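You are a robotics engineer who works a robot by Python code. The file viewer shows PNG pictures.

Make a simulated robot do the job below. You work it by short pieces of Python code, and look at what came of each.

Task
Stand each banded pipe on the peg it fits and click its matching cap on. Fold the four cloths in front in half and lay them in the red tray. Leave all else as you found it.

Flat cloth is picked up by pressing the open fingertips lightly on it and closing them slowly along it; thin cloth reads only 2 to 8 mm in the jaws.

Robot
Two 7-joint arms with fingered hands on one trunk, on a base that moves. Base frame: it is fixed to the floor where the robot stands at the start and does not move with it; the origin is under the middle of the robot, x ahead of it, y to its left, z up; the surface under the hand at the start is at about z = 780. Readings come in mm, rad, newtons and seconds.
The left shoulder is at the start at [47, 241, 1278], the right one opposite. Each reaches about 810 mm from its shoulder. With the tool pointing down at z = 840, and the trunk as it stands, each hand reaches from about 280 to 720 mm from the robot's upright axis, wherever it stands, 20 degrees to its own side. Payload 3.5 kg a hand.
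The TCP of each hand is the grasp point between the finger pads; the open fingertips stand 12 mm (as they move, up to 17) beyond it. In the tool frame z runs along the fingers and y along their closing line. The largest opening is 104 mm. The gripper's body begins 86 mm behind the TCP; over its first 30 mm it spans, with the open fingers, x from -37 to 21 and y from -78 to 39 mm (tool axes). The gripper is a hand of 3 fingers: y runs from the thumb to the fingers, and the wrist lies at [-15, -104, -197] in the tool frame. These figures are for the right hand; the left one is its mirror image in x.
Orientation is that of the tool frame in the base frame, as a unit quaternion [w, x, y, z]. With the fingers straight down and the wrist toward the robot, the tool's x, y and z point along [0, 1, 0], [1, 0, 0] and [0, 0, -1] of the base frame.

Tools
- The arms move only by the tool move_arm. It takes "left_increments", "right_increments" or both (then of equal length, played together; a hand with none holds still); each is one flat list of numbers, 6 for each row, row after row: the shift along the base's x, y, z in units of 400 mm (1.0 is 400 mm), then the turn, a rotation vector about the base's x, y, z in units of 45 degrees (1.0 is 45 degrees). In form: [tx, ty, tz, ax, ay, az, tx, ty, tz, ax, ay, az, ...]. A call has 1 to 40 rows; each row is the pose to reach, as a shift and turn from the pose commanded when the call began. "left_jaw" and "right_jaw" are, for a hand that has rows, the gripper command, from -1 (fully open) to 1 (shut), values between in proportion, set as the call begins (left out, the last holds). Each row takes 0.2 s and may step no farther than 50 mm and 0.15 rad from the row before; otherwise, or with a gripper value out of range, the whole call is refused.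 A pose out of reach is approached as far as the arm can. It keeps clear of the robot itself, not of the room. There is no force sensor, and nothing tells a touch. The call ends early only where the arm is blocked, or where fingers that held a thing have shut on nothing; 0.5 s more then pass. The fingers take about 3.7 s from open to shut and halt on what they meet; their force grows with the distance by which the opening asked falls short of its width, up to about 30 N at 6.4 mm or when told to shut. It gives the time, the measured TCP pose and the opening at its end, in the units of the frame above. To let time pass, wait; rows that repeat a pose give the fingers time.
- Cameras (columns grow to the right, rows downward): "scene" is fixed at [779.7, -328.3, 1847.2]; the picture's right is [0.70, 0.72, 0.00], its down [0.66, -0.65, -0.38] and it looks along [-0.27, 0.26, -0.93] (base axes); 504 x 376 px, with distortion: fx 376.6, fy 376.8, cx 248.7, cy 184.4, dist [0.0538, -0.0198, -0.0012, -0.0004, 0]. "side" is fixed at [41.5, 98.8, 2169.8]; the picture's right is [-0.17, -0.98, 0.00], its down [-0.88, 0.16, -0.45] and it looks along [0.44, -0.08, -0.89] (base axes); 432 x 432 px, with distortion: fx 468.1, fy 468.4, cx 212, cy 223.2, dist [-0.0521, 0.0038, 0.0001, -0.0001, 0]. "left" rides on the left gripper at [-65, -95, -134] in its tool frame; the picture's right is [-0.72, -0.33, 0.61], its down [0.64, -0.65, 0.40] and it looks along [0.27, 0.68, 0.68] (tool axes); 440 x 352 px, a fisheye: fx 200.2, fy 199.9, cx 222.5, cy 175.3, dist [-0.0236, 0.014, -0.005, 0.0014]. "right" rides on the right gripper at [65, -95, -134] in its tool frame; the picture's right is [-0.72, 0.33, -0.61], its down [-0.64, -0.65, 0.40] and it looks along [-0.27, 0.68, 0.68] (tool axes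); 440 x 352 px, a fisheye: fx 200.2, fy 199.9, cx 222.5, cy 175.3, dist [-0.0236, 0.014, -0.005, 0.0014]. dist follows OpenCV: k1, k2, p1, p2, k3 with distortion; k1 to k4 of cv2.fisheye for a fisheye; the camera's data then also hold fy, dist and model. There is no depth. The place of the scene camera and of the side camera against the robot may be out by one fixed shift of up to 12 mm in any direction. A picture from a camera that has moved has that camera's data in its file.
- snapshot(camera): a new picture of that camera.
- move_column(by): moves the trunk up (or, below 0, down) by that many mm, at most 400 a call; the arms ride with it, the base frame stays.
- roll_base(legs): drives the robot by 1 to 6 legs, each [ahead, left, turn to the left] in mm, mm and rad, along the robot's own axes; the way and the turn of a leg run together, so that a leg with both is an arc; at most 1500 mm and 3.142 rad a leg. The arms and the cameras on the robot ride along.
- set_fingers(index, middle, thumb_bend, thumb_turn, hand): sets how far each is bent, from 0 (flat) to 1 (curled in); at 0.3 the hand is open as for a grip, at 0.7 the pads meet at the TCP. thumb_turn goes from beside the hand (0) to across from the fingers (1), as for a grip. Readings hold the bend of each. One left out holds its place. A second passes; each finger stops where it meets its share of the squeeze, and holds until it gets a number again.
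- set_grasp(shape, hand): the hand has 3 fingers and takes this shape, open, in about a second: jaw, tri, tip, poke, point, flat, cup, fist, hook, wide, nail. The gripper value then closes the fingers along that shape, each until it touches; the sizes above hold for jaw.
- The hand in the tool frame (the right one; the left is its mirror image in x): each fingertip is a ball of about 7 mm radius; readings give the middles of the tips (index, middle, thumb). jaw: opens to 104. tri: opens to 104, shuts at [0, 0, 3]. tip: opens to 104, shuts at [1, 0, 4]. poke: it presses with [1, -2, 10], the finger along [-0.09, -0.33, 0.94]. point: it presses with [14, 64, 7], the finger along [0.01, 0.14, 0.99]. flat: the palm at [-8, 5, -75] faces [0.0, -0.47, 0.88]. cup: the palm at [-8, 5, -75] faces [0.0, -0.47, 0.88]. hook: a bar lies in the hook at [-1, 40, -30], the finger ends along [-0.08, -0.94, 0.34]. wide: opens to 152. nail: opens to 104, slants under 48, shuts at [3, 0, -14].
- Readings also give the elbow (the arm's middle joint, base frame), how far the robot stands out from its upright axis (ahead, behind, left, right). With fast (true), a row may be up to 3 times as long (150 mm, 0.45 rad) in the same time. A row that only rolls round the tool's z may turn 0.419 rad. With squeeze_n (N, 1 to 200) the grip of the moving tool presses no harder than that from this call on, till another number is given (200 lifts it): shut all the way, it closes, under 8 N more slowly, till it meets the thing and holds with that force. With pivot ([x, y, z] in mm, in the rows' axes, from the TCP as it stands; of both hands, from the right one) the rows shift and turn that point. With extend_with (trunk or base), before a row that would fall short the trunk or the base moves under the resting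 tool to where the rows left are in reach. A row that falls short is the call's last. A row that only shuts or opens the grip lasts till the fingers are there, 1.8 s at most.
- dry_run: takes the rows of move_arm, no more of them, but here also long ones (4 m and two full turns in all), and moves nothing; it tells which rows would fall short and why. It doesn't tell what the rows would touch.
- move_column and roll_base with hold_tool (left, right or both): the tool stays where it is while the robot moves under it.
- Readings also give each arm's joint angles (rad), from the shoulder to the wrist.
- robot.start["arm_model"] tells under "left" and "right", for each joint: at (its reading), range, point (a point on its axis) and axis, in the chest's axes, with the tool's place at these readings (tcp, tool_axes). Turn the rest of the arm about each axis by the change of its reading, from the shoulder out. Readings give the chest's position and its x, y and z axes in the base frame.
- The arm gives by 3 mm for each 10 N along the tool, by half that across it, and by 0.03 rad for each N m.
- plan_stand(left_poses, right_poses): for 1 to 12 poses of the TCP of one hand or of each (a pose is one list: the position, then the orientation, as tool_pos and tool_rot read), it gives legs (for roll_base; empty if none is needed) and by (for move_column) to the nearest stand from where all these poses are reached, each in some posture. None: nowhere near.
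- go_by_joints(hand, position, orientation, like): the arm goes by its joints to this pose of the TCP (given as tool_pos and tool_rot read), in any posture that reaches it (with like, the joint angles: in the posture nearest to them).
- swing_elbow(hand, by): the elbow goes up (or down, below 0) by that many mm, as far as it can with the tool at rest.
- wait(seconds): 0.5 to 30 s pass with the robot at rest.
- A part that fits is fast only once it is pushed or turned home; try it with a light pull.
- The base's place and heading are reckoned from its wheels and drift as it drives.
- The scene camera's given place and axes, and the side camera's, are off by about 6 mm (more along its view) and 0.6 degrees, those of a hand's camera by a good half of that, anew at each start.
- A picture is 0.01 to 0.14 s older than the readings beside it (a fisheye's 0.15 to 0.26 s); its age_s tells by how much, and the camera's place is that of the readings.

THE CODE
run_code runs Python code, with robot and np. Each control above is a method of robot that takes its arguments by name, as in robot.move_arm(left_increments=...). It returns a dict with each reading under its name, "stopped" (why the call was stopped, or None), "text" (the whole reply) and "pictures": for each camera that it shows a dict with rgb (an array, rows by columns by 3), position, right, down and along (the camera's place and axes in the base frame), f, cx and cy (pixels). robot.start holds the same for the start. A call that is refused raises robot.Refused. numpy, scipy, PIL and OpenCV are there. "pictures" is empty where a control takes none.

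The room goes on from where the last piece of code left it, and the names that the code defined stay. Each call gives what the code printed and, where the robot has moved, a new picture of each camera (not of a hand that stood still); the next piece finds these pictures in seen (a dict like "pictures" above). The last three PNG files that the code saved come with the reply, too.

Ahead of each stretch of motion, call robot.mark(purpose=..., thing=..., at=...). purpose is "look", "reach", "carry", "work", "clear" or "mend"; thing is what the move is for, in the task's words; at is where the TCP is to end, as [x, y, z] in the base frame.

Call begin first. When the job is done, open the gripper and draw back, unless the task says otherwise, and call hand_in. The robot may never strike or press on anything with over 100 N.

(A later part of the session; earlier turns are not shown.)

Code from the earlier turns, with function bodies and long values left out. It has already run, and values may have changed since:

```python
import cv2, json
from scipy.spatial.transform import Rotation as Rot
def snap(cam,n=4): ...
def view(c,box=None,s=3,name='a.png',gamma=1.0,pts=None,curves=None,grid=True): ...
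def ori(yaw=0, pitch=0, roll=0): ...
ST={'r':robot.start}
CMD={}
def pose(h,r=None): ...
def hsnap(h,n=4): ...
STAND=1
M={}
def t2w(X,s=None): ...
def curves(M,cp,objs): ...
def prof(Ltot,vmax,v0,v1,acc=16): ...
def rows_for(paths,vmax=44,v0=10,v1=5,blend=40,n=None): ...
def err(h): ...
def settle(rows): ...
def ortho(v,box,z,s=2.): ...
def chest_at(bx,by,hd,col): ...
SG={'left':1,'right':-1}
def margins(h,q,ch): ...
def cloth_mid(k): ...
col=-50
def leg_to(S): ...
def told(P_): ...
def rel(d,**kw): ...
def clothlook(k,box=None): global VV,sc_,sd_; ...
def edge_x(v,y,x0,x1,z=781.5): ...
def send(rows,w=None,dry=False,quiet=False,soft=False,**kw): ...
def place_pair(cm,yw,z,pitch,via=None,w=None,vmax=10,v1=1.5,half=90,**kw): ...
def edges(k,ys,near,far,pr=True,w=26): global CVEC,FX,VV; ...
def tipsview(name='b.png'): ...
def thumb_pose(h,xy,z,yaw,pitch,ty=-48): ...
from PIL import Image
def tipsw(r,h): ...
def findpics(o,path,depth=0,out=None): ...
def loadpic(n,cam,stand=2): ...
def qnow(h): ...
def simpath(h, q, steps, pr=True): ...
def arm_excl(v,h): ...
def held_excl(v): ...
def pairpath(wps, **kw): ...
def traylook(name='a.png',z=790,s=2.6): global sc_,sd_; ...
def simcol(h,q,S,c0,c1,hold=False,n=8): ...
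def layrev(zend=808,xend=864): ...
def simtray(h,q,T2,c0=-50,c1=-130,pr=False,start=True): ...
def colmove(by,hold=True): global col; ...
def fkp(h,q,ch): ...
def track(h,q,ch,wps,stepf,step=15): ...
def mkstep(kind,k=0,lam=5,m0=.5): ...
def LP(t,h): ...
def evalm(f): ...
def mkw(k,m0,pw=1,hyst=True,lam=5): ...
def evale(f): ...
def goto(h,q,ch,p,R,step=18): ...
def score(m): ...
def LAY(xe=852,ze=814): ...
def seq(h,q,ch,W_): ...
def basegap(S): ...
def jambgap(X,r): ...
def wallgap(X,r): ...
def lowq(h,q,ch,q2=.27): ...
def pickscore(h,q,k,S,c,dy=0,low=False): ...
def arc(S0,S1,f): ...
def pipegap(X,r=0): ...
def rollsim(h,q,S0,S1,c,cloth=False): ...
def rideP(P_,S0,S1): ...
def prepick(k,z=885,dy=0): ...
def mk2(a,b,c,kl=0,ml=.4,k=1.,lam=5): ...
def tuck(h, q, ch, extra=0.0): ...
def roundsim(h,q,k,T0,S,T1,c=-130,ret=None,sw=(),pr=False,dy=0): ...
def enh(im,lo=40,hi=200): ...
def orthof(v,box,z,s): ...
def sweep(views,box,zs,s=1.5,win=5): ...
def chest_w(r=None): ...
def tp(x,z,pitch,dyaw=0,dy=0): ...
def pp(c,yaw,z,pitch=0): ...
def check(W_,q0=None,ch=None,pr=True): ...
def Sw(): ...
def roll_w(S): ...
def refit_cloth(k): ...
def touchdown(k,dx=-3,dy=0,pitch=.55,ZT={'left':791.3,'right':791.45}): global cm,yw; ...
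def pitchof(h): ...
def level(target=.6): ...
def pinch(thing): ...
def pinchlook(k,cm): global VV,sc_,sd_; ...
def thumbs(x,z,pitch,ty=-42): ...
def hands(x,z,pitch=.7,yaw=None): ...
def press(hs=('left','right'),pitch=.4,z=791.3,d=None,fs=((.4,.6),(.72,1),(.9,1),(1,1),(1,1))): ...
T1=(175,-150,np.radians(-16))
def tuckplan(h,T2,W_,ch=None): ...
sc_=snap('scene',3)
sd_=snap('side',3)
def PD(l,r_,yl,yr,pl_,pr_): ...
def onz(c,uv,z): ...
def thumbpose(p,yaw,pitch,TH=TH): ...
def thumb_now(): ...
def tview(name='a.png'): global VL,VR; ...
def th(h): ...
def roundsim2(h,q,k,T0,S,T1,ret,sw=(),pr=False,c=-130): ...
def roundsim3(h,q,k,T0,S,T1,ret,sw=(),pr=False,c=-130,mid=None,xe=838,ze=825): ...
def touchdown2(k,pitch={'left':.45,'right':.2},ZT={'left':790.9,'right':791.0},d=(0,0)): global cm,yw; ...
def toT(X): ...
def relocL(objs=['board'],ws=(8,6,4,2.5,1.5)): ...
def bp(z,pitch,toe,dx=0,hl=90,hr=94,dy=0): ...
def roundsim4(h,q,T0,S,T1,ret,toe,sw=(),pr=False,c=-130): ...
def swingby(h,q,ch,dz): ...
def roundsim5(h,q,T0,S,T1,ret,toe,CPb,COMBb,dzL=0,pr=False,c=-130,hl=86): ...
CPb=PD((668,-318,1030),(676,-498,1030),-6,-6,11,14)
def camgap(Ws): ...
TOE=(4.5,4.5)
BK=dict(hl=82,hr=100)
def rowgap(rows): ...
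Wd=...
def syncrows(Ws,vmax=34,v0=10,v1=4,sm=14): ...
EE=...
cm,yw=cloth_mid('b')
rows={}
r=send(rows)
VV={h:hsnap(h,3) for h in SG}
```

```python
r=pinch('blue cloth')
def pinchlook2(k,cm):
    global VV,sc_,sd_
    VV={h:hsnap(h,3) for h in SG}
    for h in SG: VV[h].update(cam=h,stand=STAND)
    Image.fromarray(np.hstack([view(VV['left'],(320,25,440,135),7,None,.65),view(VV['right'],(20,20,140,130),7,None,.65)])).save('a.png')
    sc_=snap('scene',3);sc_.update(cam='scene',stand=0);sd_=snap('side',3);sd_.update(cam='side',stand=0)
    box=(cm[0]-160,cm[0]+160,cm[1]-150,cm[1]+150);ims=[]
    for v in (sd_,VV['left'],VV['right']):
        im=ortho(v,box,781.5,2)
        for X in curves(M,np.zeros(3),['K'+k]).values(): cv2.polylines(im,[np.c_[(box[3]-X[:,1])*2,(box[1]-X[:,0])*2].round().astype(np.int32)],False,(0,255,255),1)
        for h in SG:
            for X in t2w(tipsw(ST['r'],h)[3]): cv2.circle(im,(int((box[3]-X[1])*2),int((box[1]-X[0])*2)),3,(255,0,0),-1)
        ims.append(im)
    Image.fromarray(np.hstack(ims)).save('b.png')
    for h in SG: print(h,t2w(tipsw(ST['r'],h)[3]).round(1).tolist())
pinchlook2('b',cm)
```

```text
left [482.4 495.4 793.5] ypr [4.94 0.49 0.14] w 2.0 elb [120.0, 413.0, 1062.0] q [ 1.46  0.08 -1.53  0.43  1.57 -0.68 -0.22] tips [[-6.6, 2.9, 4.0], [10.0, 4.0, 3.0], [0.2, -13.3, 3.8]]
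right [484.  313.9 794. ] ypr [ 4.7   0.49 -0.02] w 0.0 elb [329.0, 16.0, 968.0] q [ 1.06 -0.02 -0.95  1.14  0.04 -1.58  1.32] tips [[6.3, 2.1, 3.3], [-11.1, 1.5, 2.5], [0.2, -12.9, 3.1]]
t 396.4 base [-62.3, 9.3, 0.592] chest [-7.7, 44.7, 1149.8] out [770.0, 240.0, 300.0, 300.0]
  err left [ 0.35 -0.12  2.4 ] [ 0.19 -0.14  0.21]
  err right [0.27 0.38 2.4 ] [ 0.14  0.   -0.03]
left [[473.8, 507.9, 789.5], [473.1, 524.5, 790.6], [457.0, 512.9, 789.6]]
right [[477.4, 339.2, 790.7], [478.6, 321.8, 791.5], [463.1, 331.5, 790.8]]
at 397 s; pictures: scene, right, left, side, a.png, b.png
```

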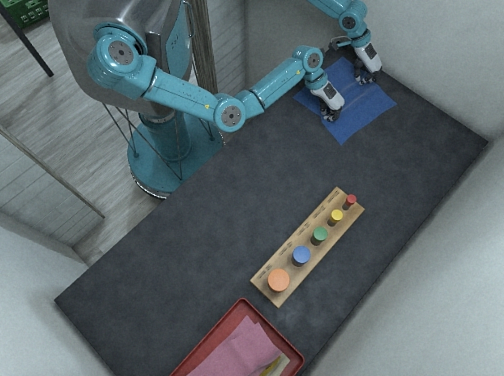

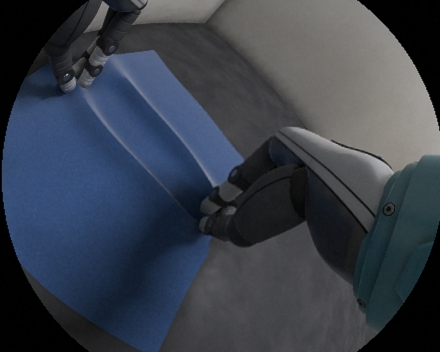

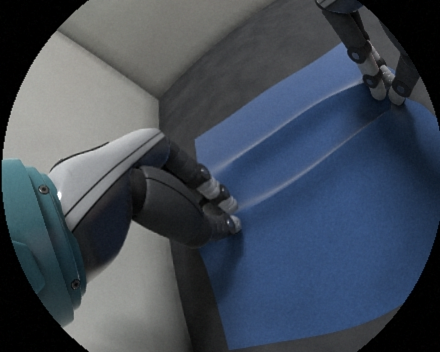

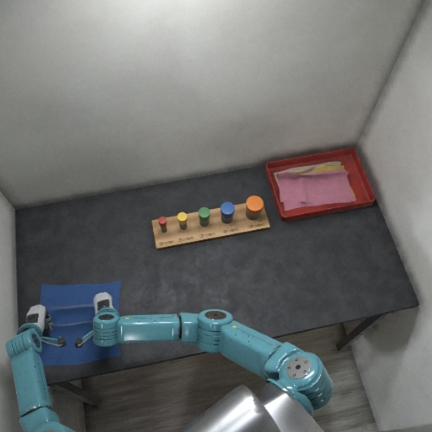

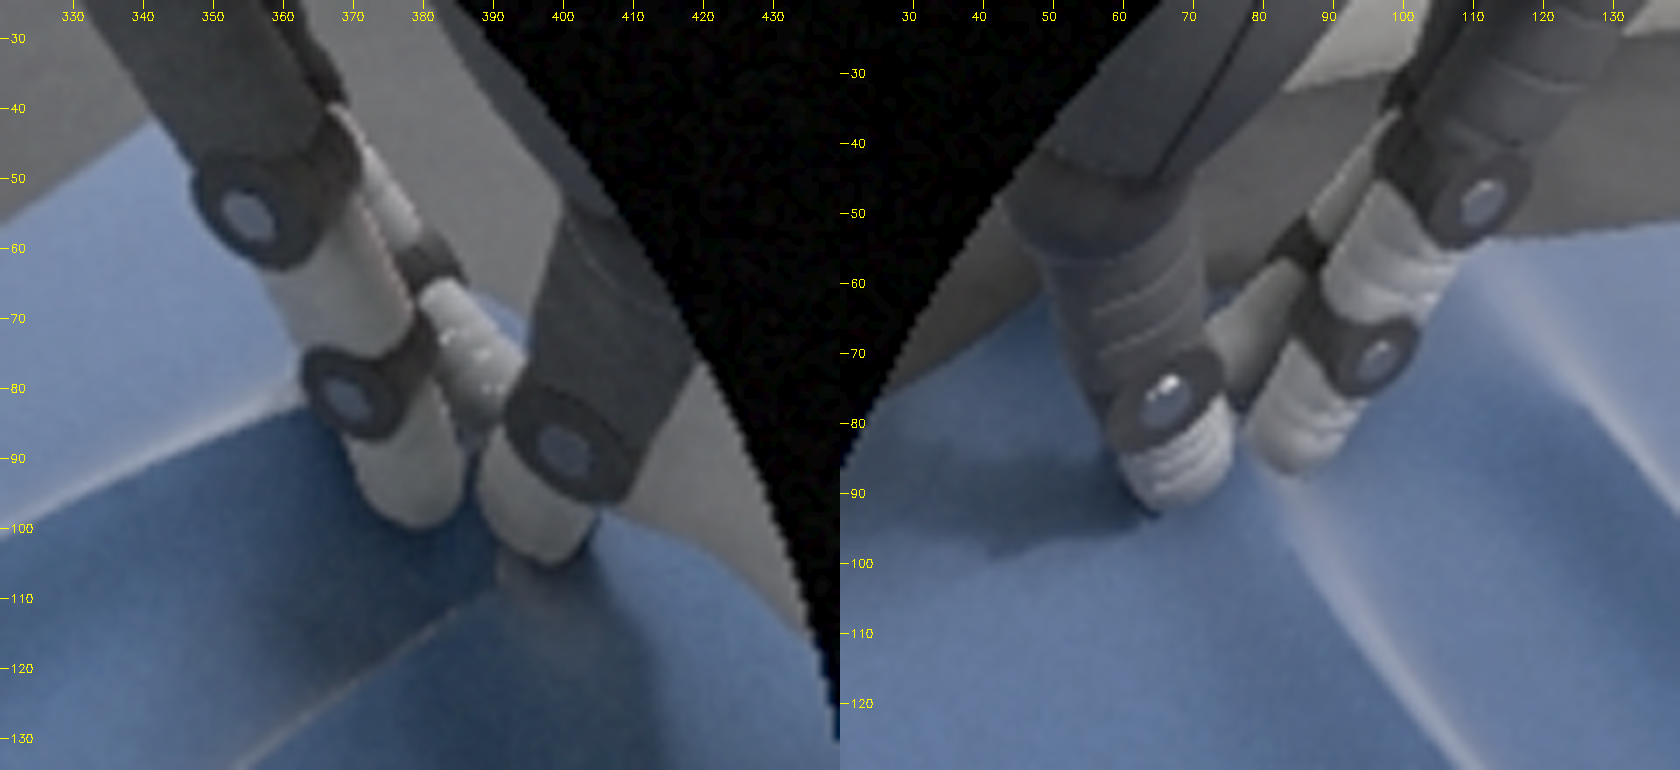

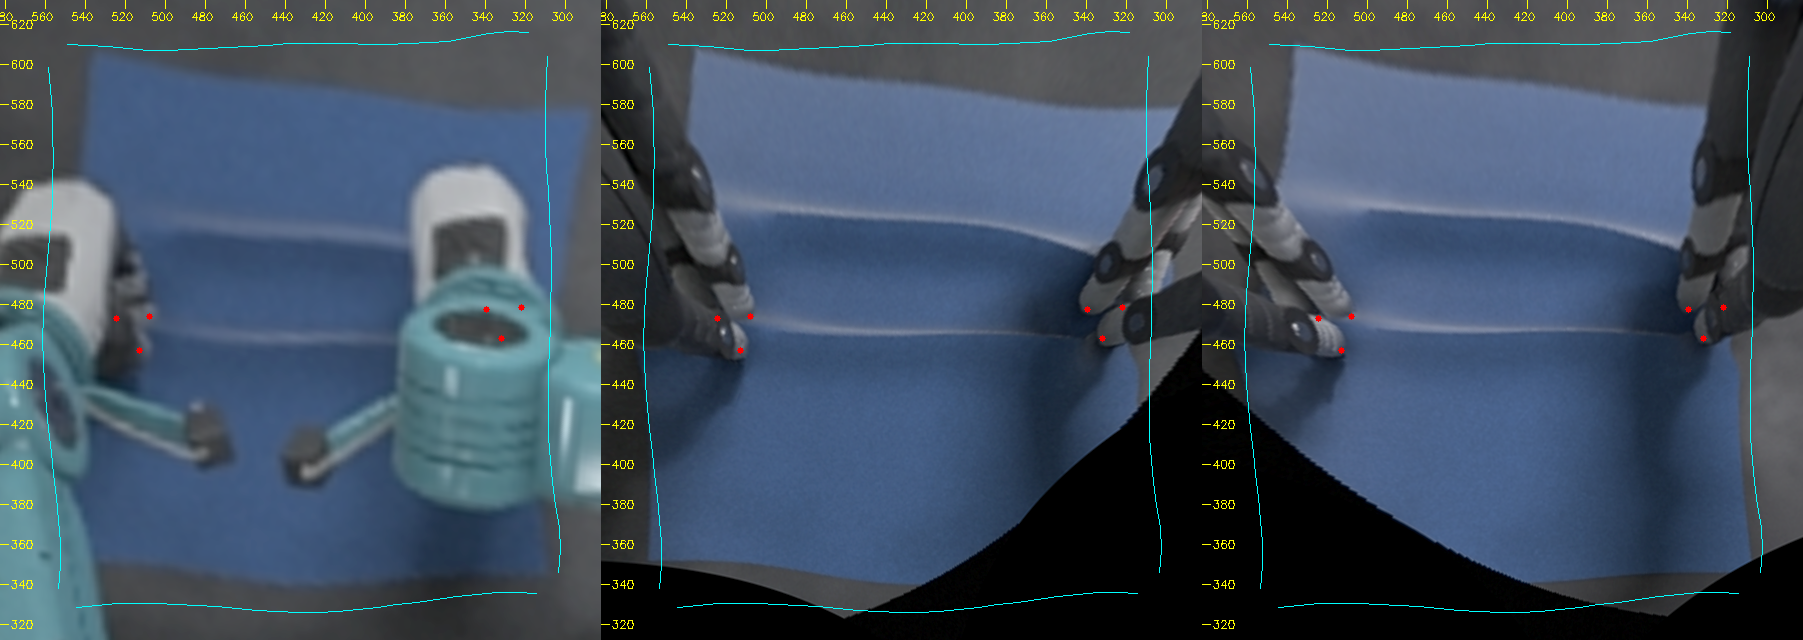

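```python
robot.mark(purpose='mend',thing='blue cloth',at=[float(x) for x in CMD['right'][0]])
r=send({h:np.array([[0,0,6,0,0,0],[0,0,14,0,0,0],[0,0,22,0,0,0]]) for h in SG},soft=True)
pinchlook2('b',cm)
```

```text
left [482.5 495.1 813. ] ypr [4.94 0.49 0.14] w 0.0 elb [112.0, 430.0, 1072.0] q [ 1.5   0.14 -1.55  0.56  1.52 -0.7  -0.11] tips [[-6.6, 2.6, 4.5], [9.2, 3.1, 2.9], [-0.5, -10.4, 3.0]]
right [483.5 313.5 813.3] ypr [ 4.78  0.24 -0.09] w 0.0 elb [333.0, 17.0, 973.0] q [ 1.08 -0.01 -0.94  1.19  0.06 -1.63  1.3 ] tips [[6.3, 2.1, 3.3], [-11.0, 0.8, 4.2], [-0.1, -11.1, 4.3]]
t 397.7 base [-62.3, 9.3, 0.592] chest [-7.1, 45.1, 1149.6] out [770.0, 240.0, 320.0, 300.0]
  err left [ 0.45 -0.42 -0.1 ] [ 0.19 -0.14  0.21]
  err right [-0.23 -0.02 -0.3 ] [0.05 0.24 0.05]
left [[473.6, 507.5, 808.5], [472.4, 523.3, 810.1], [460.0, 512.2, 809.9]]
right [[476.8, 338.7, 810.0], [477.4, 321.4, 809.1], [464.4, 331.0, 809.0]]
at 399 s; pictures: scene, right, left, side, a.png, b.png
```

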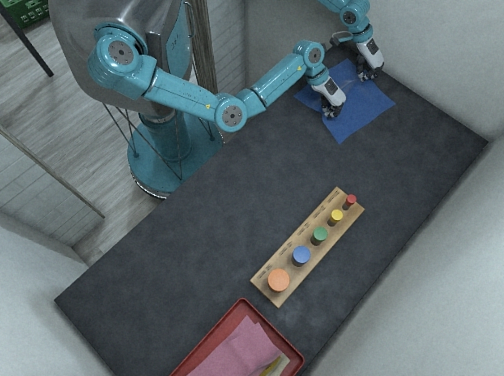

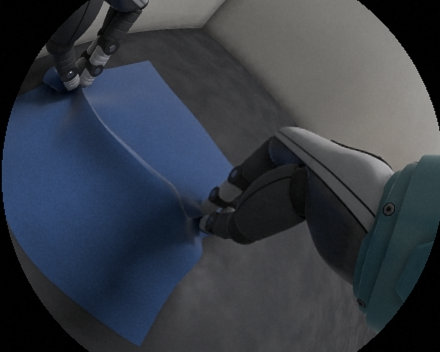

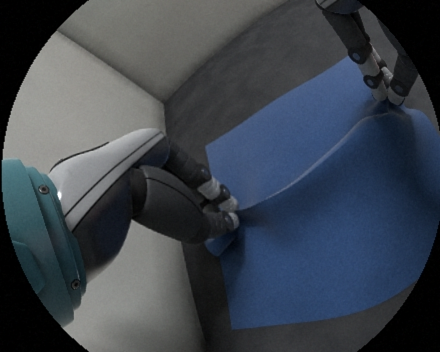

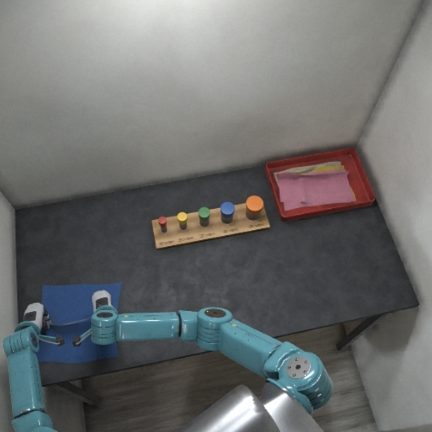

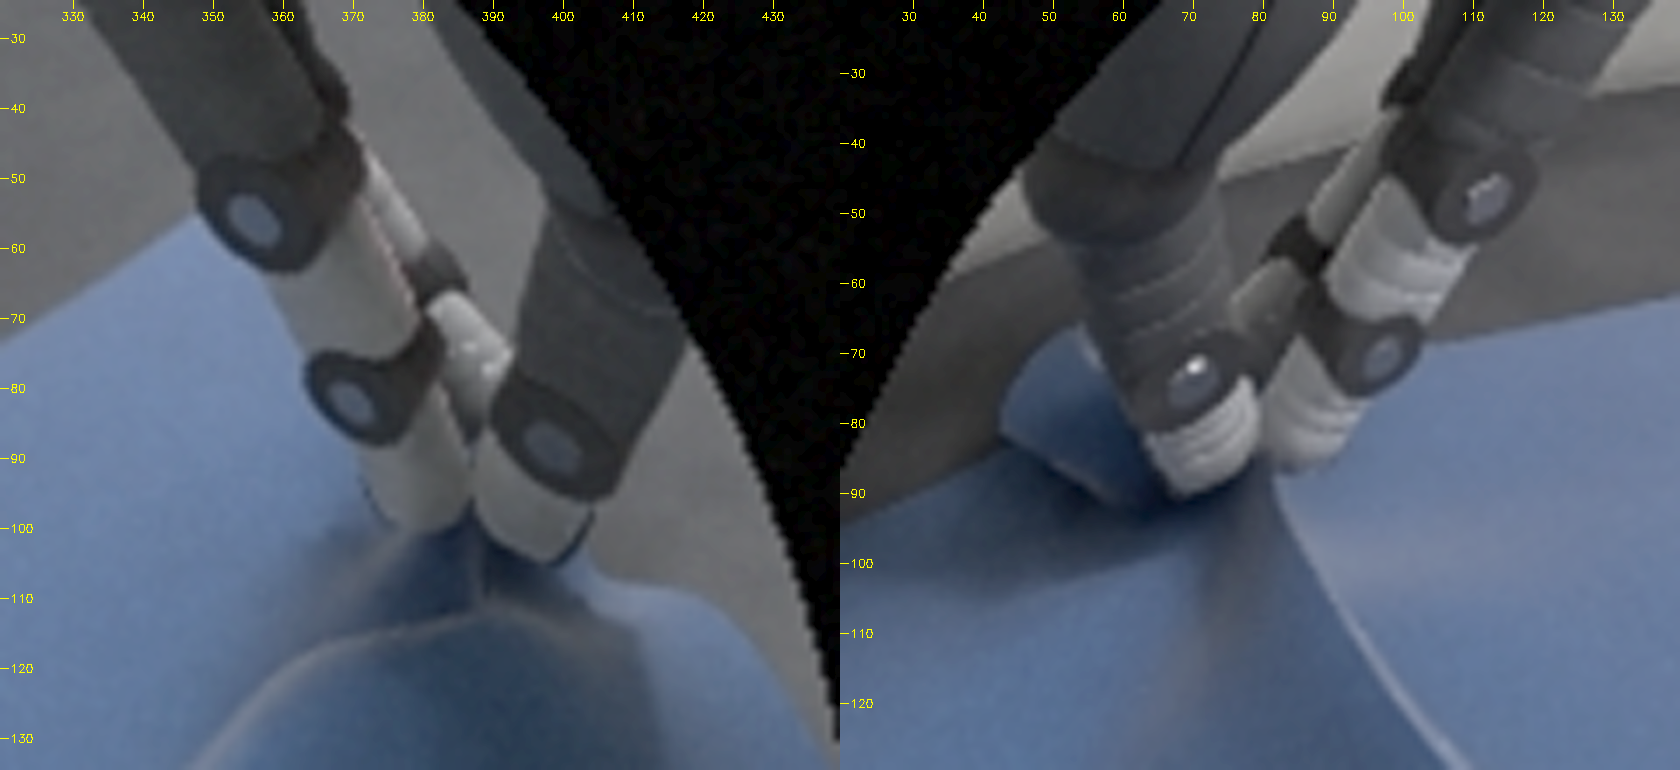

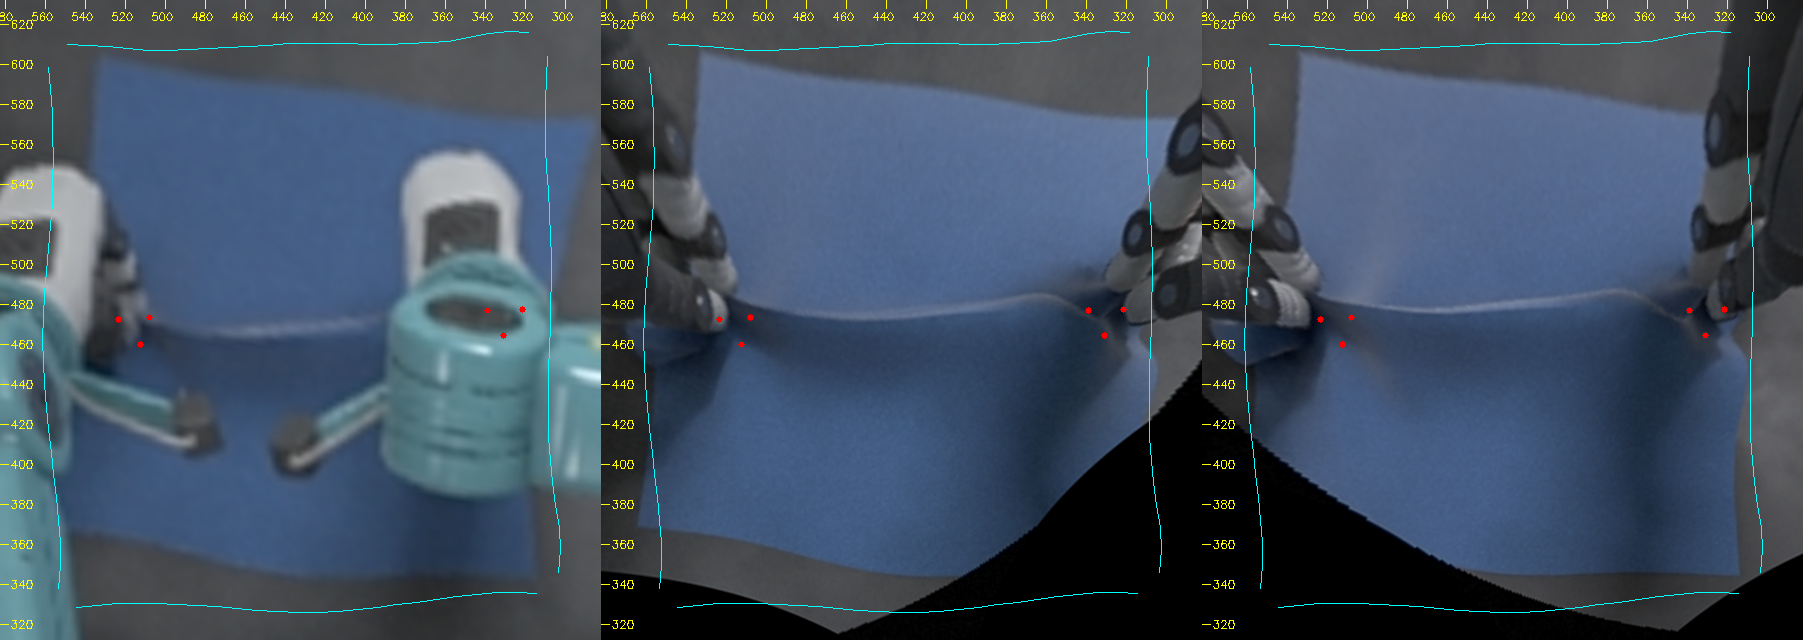

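```python
r=send({h:np.zeros((1,6)) for h in SG},{h:56 for h in SG},soft=True)
pinchlook2('b',cm)
```

```text
left [482.5 495.2 813. ] ypr [4.94 0.49 0.14] w 55.3 elb [112.0, 430.0, 1072.0] q [ 1.5   0.14 -1.55  0.56  1.52 -0.7  -0.11] tips [[-5.9, 35.5, 5.1], [11.4, 34.7, 4.6], [0.4, -35.5, 2.9]]
right [483.4 313.7 813.2] ypr [ 4.78  0.24 -0.09] w 54.2 elb [333.0, 17.0, 973.0] q [ 1.08 -0.02 -0.94  1.19  0.06 -1.63  1.3 ] tips [[6.1, 35.6, 3.2], [-10.3, 35.1, 4.8], [-0.2, -35.8, 3.2]]
t 399.9 base [-62.3, 9.3, 0.592] chest [-7.2, 45.2, 1149.6] out [790.0, 240.0, 320.0, 300.0]
  err left [ 0.45 -0.32 -0.1 ] [ 0.19 -0.14  0.21]
  err right [-0.33  0.18 -0.4 ] [0.05 0.24 0.05]
left [[506.3, 511.9, 808.2], [503.6, 529.0, 808.7], [435.0, 510.4, 809.8]]
right [[510.1, 342.3, 810.1], [511.3, 325.9, 808.6], [439.7, 328.5, 809.9]]
at 400 s; pictures: scene, right, left, side, a.png, b.png
```

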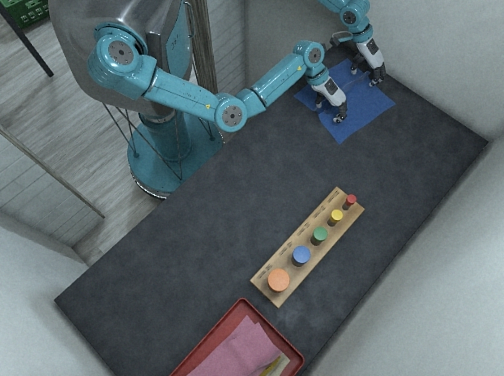

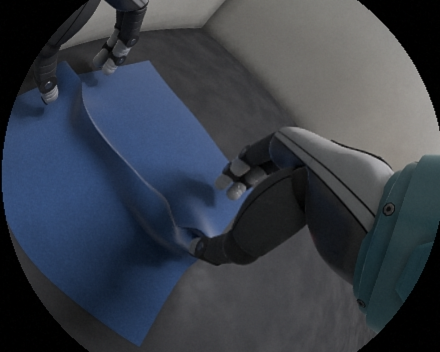

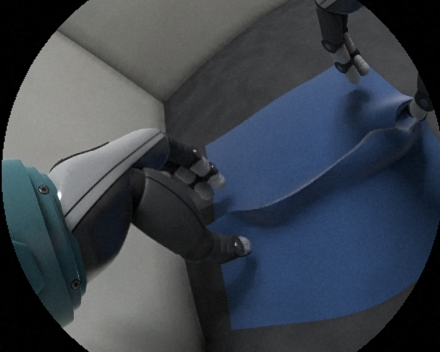

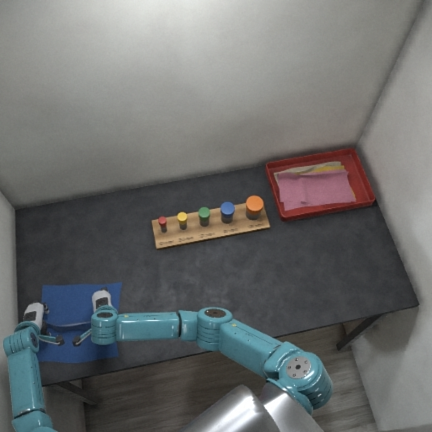

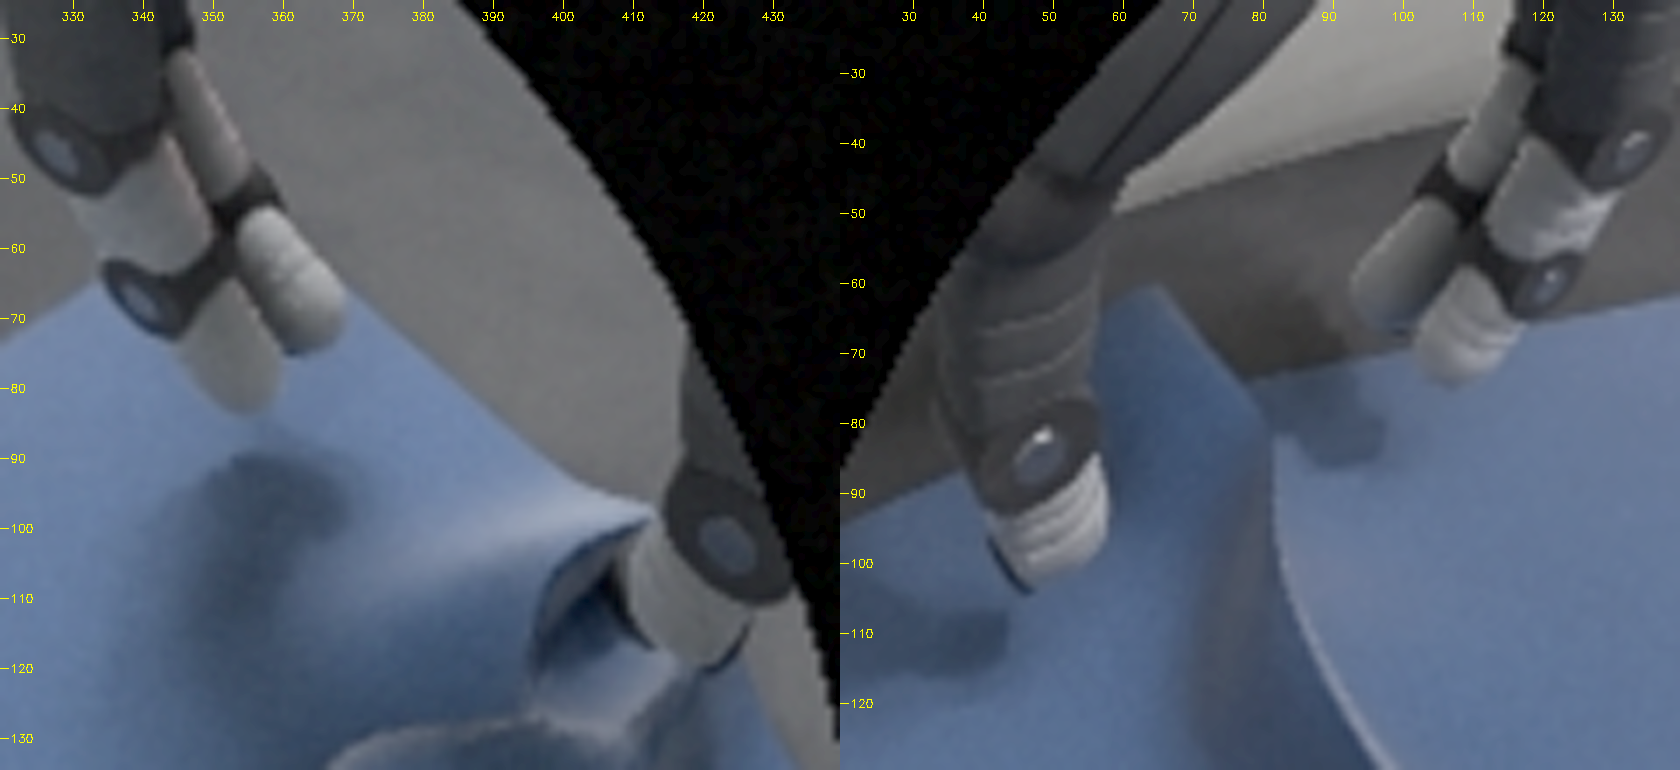

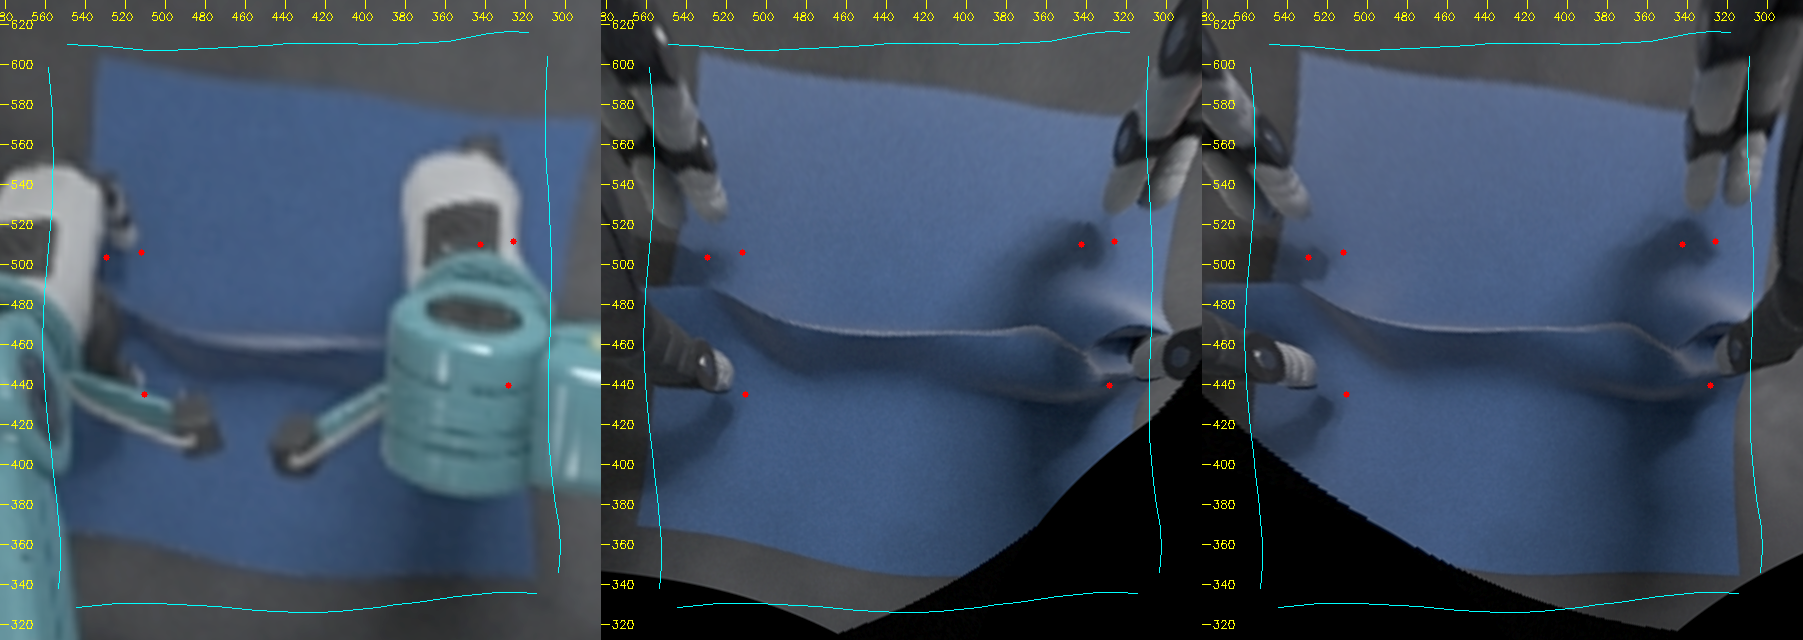

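```python
VV={h:hsnap(h,6) for h in SG}
for h in SG: VV[h].update(cam=h,stand=STAND)
def stretch(im):
    im=im.astype(float);lo,hi=np.percentile(im,1),np.percentile(im,99);return np.clip((im-lo)/(hi-lo),0,1)**.8*255
a=view(VV['left'],(350,75,440,165),9,None,.7);b=view(VV['right'],(140,190,230,280),9,None,.7)
Image.fromarray(np.hstack([stretch(a),stretch(b)]).astype(np.uint8)).save('a.png')
```

```text
at 400 s; pictures: a.png
```

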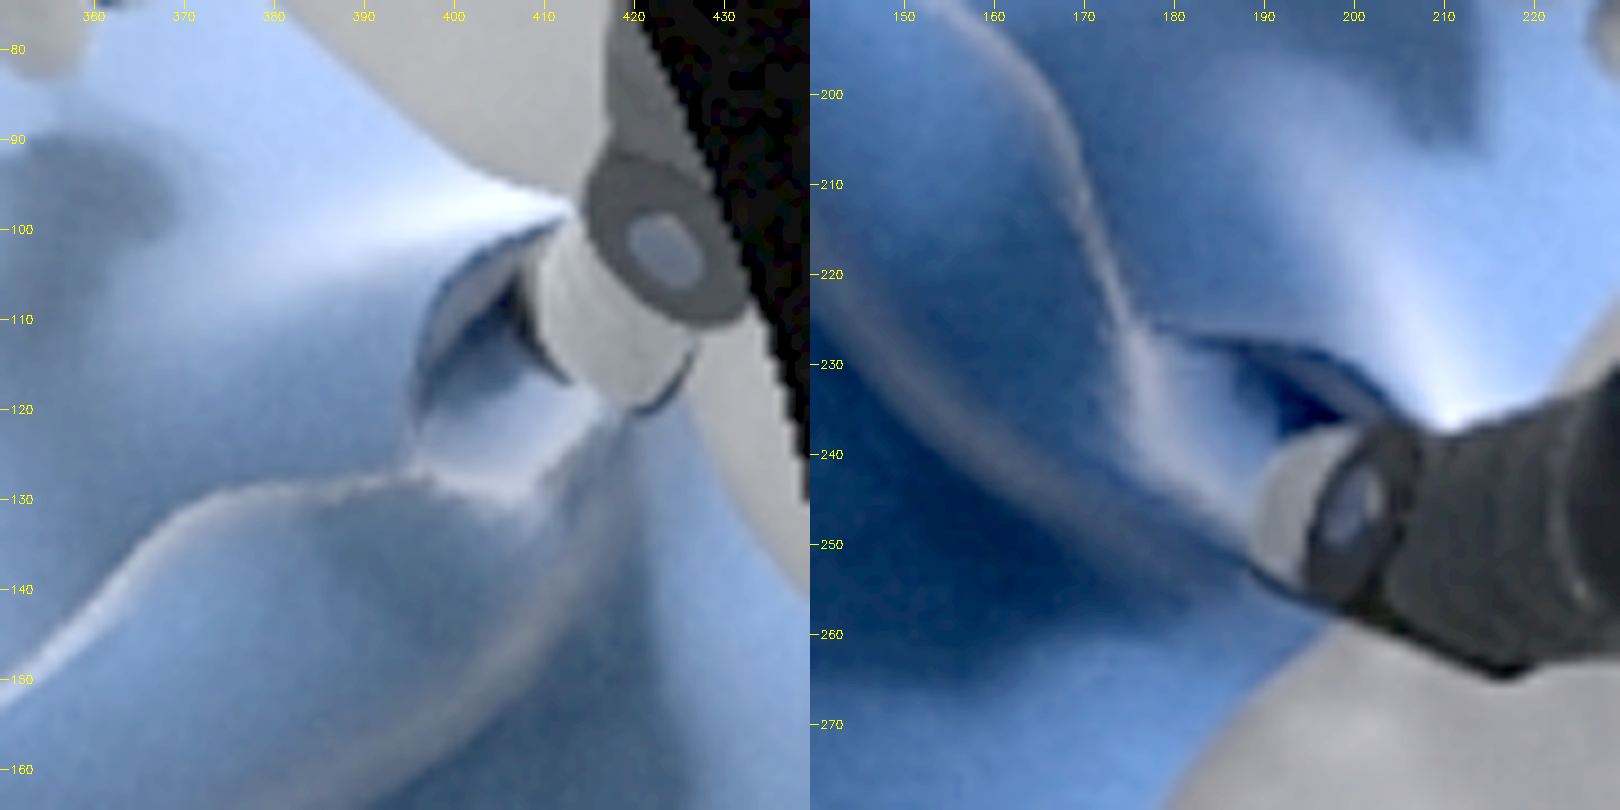

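```python
S0=Sw();SB2=(S0[0]+28,S0[1]-8,S0[2]-np.radians(1));ch2=chest_at(*SB2,col)
up={'left':np.array([[0,-1,8,0,0,0],[-3,-2,18,0,0,0],[-8,-2,26,0,0,0]]),'right':np.array([[0,0,8,0,0,0],[-7,0,19,0,0,0],[-22,1,28,0,0,0],[-32,2,30,0,0,0]])}
up['left']=np.vstack([up['left'],[[-11,-2,28,0,0,0]]])
print(rowgap(up))
LAND=PD((482,510,792),(460.5,330,792),1,1,.45,.45);SPR=PD((468,512,792),(471,332,792),9,9,.45,.45)
for h in SG:
    q=qnow(h);o=[]
    for P_ in(LAND,SPR,bp(860,2,(0,0),dy=-14,**BK),rideP(CPb,T1,SB2)): q,s,m=goto(h,q,ch2,*P_[h]);o.append((round(s),round(m['wall']),round(float(q[3]),2)))
    print(h,o)
r=send(up,{'left':62,'right':74},soft=True)
r=roll_w(SB2);print(Sw())
pinchlook2('b',cm)
```

```text
[52, 52, 55, 57]
left [(22, 27, 0.65), (30, 35, 0.88), (30, 35, 1.03), (15, 20, 1.8)]
right [(22, 237, 1.16), (36, 245, 1.2), (46, 250, 1.32), (55, 285, 2.05)]
left [471.6 493.2 841.2] ypr [4.94 0.49 0.14] w 62.3 elb [93.0, 460.0, 1093.0] q [ 1.58  0.26 -1.64  0.8   1.48 -0.72  0.08] tips [[-6.1, 37.4, 4.1], [10.6, 37.5, 3.6], [0.2, -38.8, 2.8]]
right [451.8 315.  843.4] ypr [ 4.78  0.4  -0.1 ] w 71.6 elb [329.0, 21.0, 972.0] q [ 1.08 -0.03 -0.94  1.33  0.04 -1.78  1.31] tips [[5.9, 43.8, 4.0], [-10.6, 43.9, 3.9], [-0.3, -45.0, 2.6]]
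t 401.2 base [-62.3, 9.3, 0.592] chest [-7.1, 45.2, 1149.5] out [780.0, 240.0, 360.0, 300.0]
  err left [ 0.55 -0.32  0.1 ] [ 0.19 -0.14  0.21]
  err right [ 0.07 -0.52 -0.2 ] [0.05 0.08 0.05]
leg [ 18.51 -22.48  -0.02]
left [508.  475.  840.9] ypr [3.89 0.49 0.15] w 62.3 elb [128.0, 449.0, 1093.0] q [ 1.58  0.26 -1.64  0.8   1.48 -0.72  0.07] tips [[-6.1, 37.4, 4.1], [10.6, 37.5, 3.6], [0.2, -38.8, 2.8]]
right [484.8 297.8 843.2] ypr [ 3.81  0.24 -0.09] w 71.6 elb [357.0, 6.0, 973.0] q [ 1.08 -0.04 -0.94  1.32  0.04 -1.78  1.31] tips [[5.9, 43.8, 4.0], [-10.6, 43.9, 3.9], [-0.3, -45.0, 2.6]]
t 402.2 base [-32.4, -2.6, 0.573] chest [21.6, 35.4, 1149.5] out [780.0, 240.0, 360.0, 300.0]
(-33.1987968406378, 4.566582669017379, 0.5951003807433596)
left [[534.1, 491.6, 837.1], [532.7, 508.2, 837.6], [457.6, 491.0, 837.8]]
right [[520.2, 326.4, 839.4], [521.8, 309.9, 839.5], [432.3, 312.3, 840.4]]
at 402 s; pictures: scene, right, left, side, a.png, b.png
```

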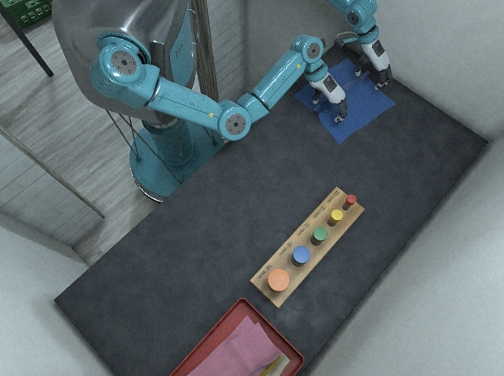

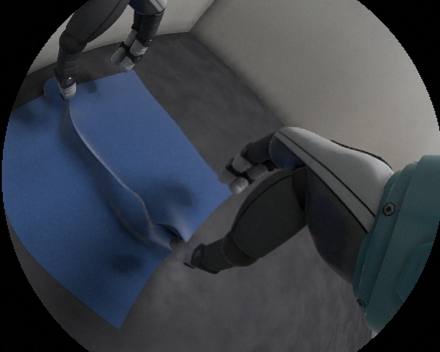

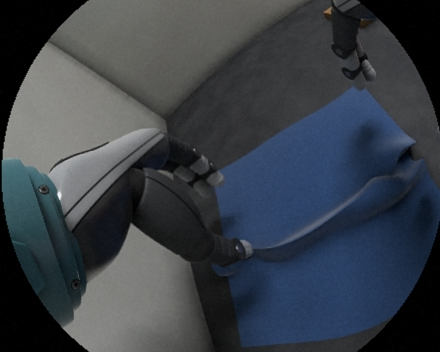

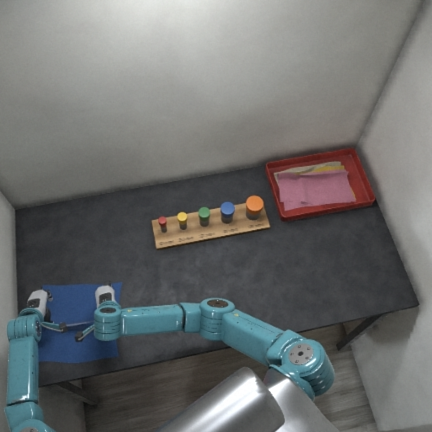

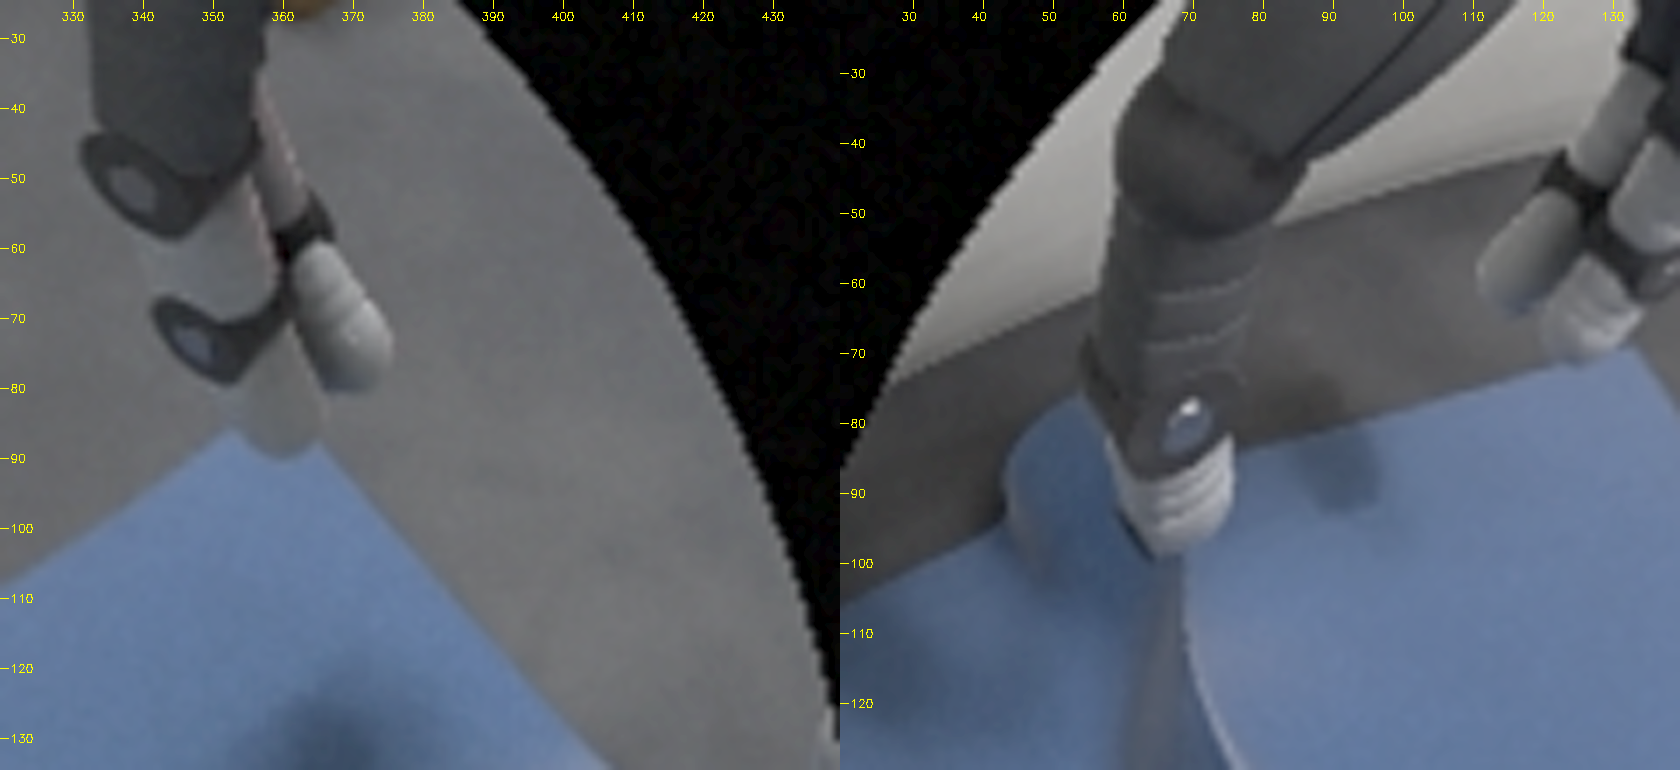

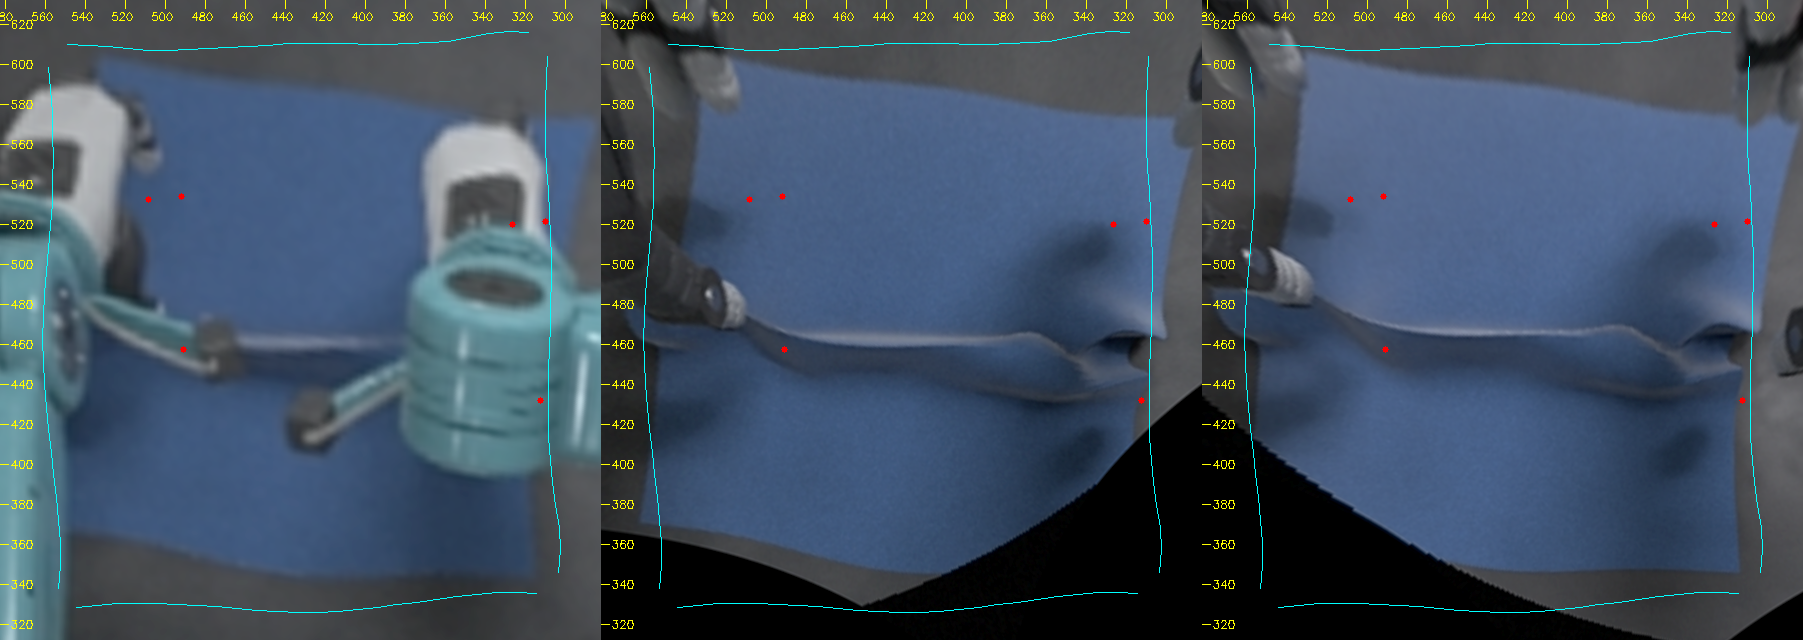

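```python
Wd=[PD((484,508,826),(463,328,826),1.5,1.5,.45,.45),PD((482,510,808),(460.5,330,808),1,1,.45,.45)]
rows=syncrows(Wd,vmax=18,v0=8,v1=5,sm=8);print(rowgap(rows))
r=send(settle(rows));EE={h:err(h).copy() for h in SG};rows={}
for h,pt,z in(('left',.42,791.2),('right',.45,791.3)):
    pe=(pose(h)[1]*CMD[h][1].inv()).as_rotvec()*.7
    P_=told((np.r_[LAND[h][0][:2],z],ori(1,pt)));d_=P_[0]-EE[h]-CMD[h][0];rv=(P_[1]*CMD[h][1].inv()).as_rotvec()-pe*[1,1,0]
    rows[h]=np.array([np.r_[d_[:2]*g,d_[2]*f,rv*g] for f,g in ((.3,.45),(.58,.85),(.78,1),(.9,1),(.96,1),(1,1),(1,1))])
r=send(rows)
for h in SG: print(h,'give',err(h)-EE[h],pitchof(h))
pinchlook2('b',cm)
```

```text
[56, 56, 55, 55]
left [493.8 491.1 808.2] ypr [-0.16  0.49  0.16] w 62.3 elb [122.0, 450.0, 1072.0] q [ 1.5   0.27 -1.59  0.73  1.57 -0.69 -0.16] tips [[-6.1, 37.4, 4.1], [10.6, 37.5, 3.6], [0.2, -38.8, 2.8]]
right [468.1 311.5 808. ] ypr [-0.32  0.41 -0.24] w 71.6 elb [354.0, 19.0, 982.0] q [ 1.13 -0.07 -1.11  1.19  0.14 -1.73  1.52] tips [[5.9, 43.8, 4.0], [-10.6, 43.9, 3.9], [-0.3, -45.0, 2.6]]
t 403.4 base [-32.3, -2.6, 0.573] chest [21.3, 35.6, 1148.9] out [780.0, 240.0, 360.0, 300.0]
  err left [-0.31  0.06  0.2 ] [ 0.16 -0.04  0.14]
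  err right [-0.44 -0.07  0.  ] [-0.24  0.05 -0.03]
left [494.1 490.8 792.1] ypr [-0.16  0.24 -0.08] w 62.5 elb [127.0, 440.0, 1062.0] q [ 1.47  0.23 -1.57  0.64  1.6  -0.68 -0.23] tips [[-6.1, 37.4, 4.1], [10.6, 37.5, 3.6], [0.2, -38.8, 2.8]]
right [468.6 311.6 792.3] ypr [-0.16  0.57 -0.24] w 71.8 elb [367.0, 18.0, 998.0] q [ 1.21 -0.04 -1.29  1.15  0.31 -1.66  1.64] tips [[5.9, 43.8, 4.0], [-10.6, 43.9, 3.9], [-0.3, -45.0, 2.6]]
t 405.2 base [-32.3, -2.6, 0.573] chest [20.9, 35.5, 1149.3] out [780.0, 240.0, 340.0, 300.0]
  err left [-0.32 -0.18  1.1 ] [0.03 0.15 0.13]
  err right [-0.38 -0.05  1.  ] [-0.41 -0.09  0.13]
left give [-0.01 -0.24  0.9 ] 0.2432357732007849
right give [0.06 0.03 1.  ] 0.5676205078038558
left [[519.5, 504.4, 788.2], [519.3, 521.1, 788.6], [443.2, 509.2, 789.1]]
right [[504.3, 336.8, 788.7], [504.7, 320.3, 788.9], [415.6, 328.8, 789.3]]
at 405 s; pictures: scene, right, left, side, a.png, b.png
```

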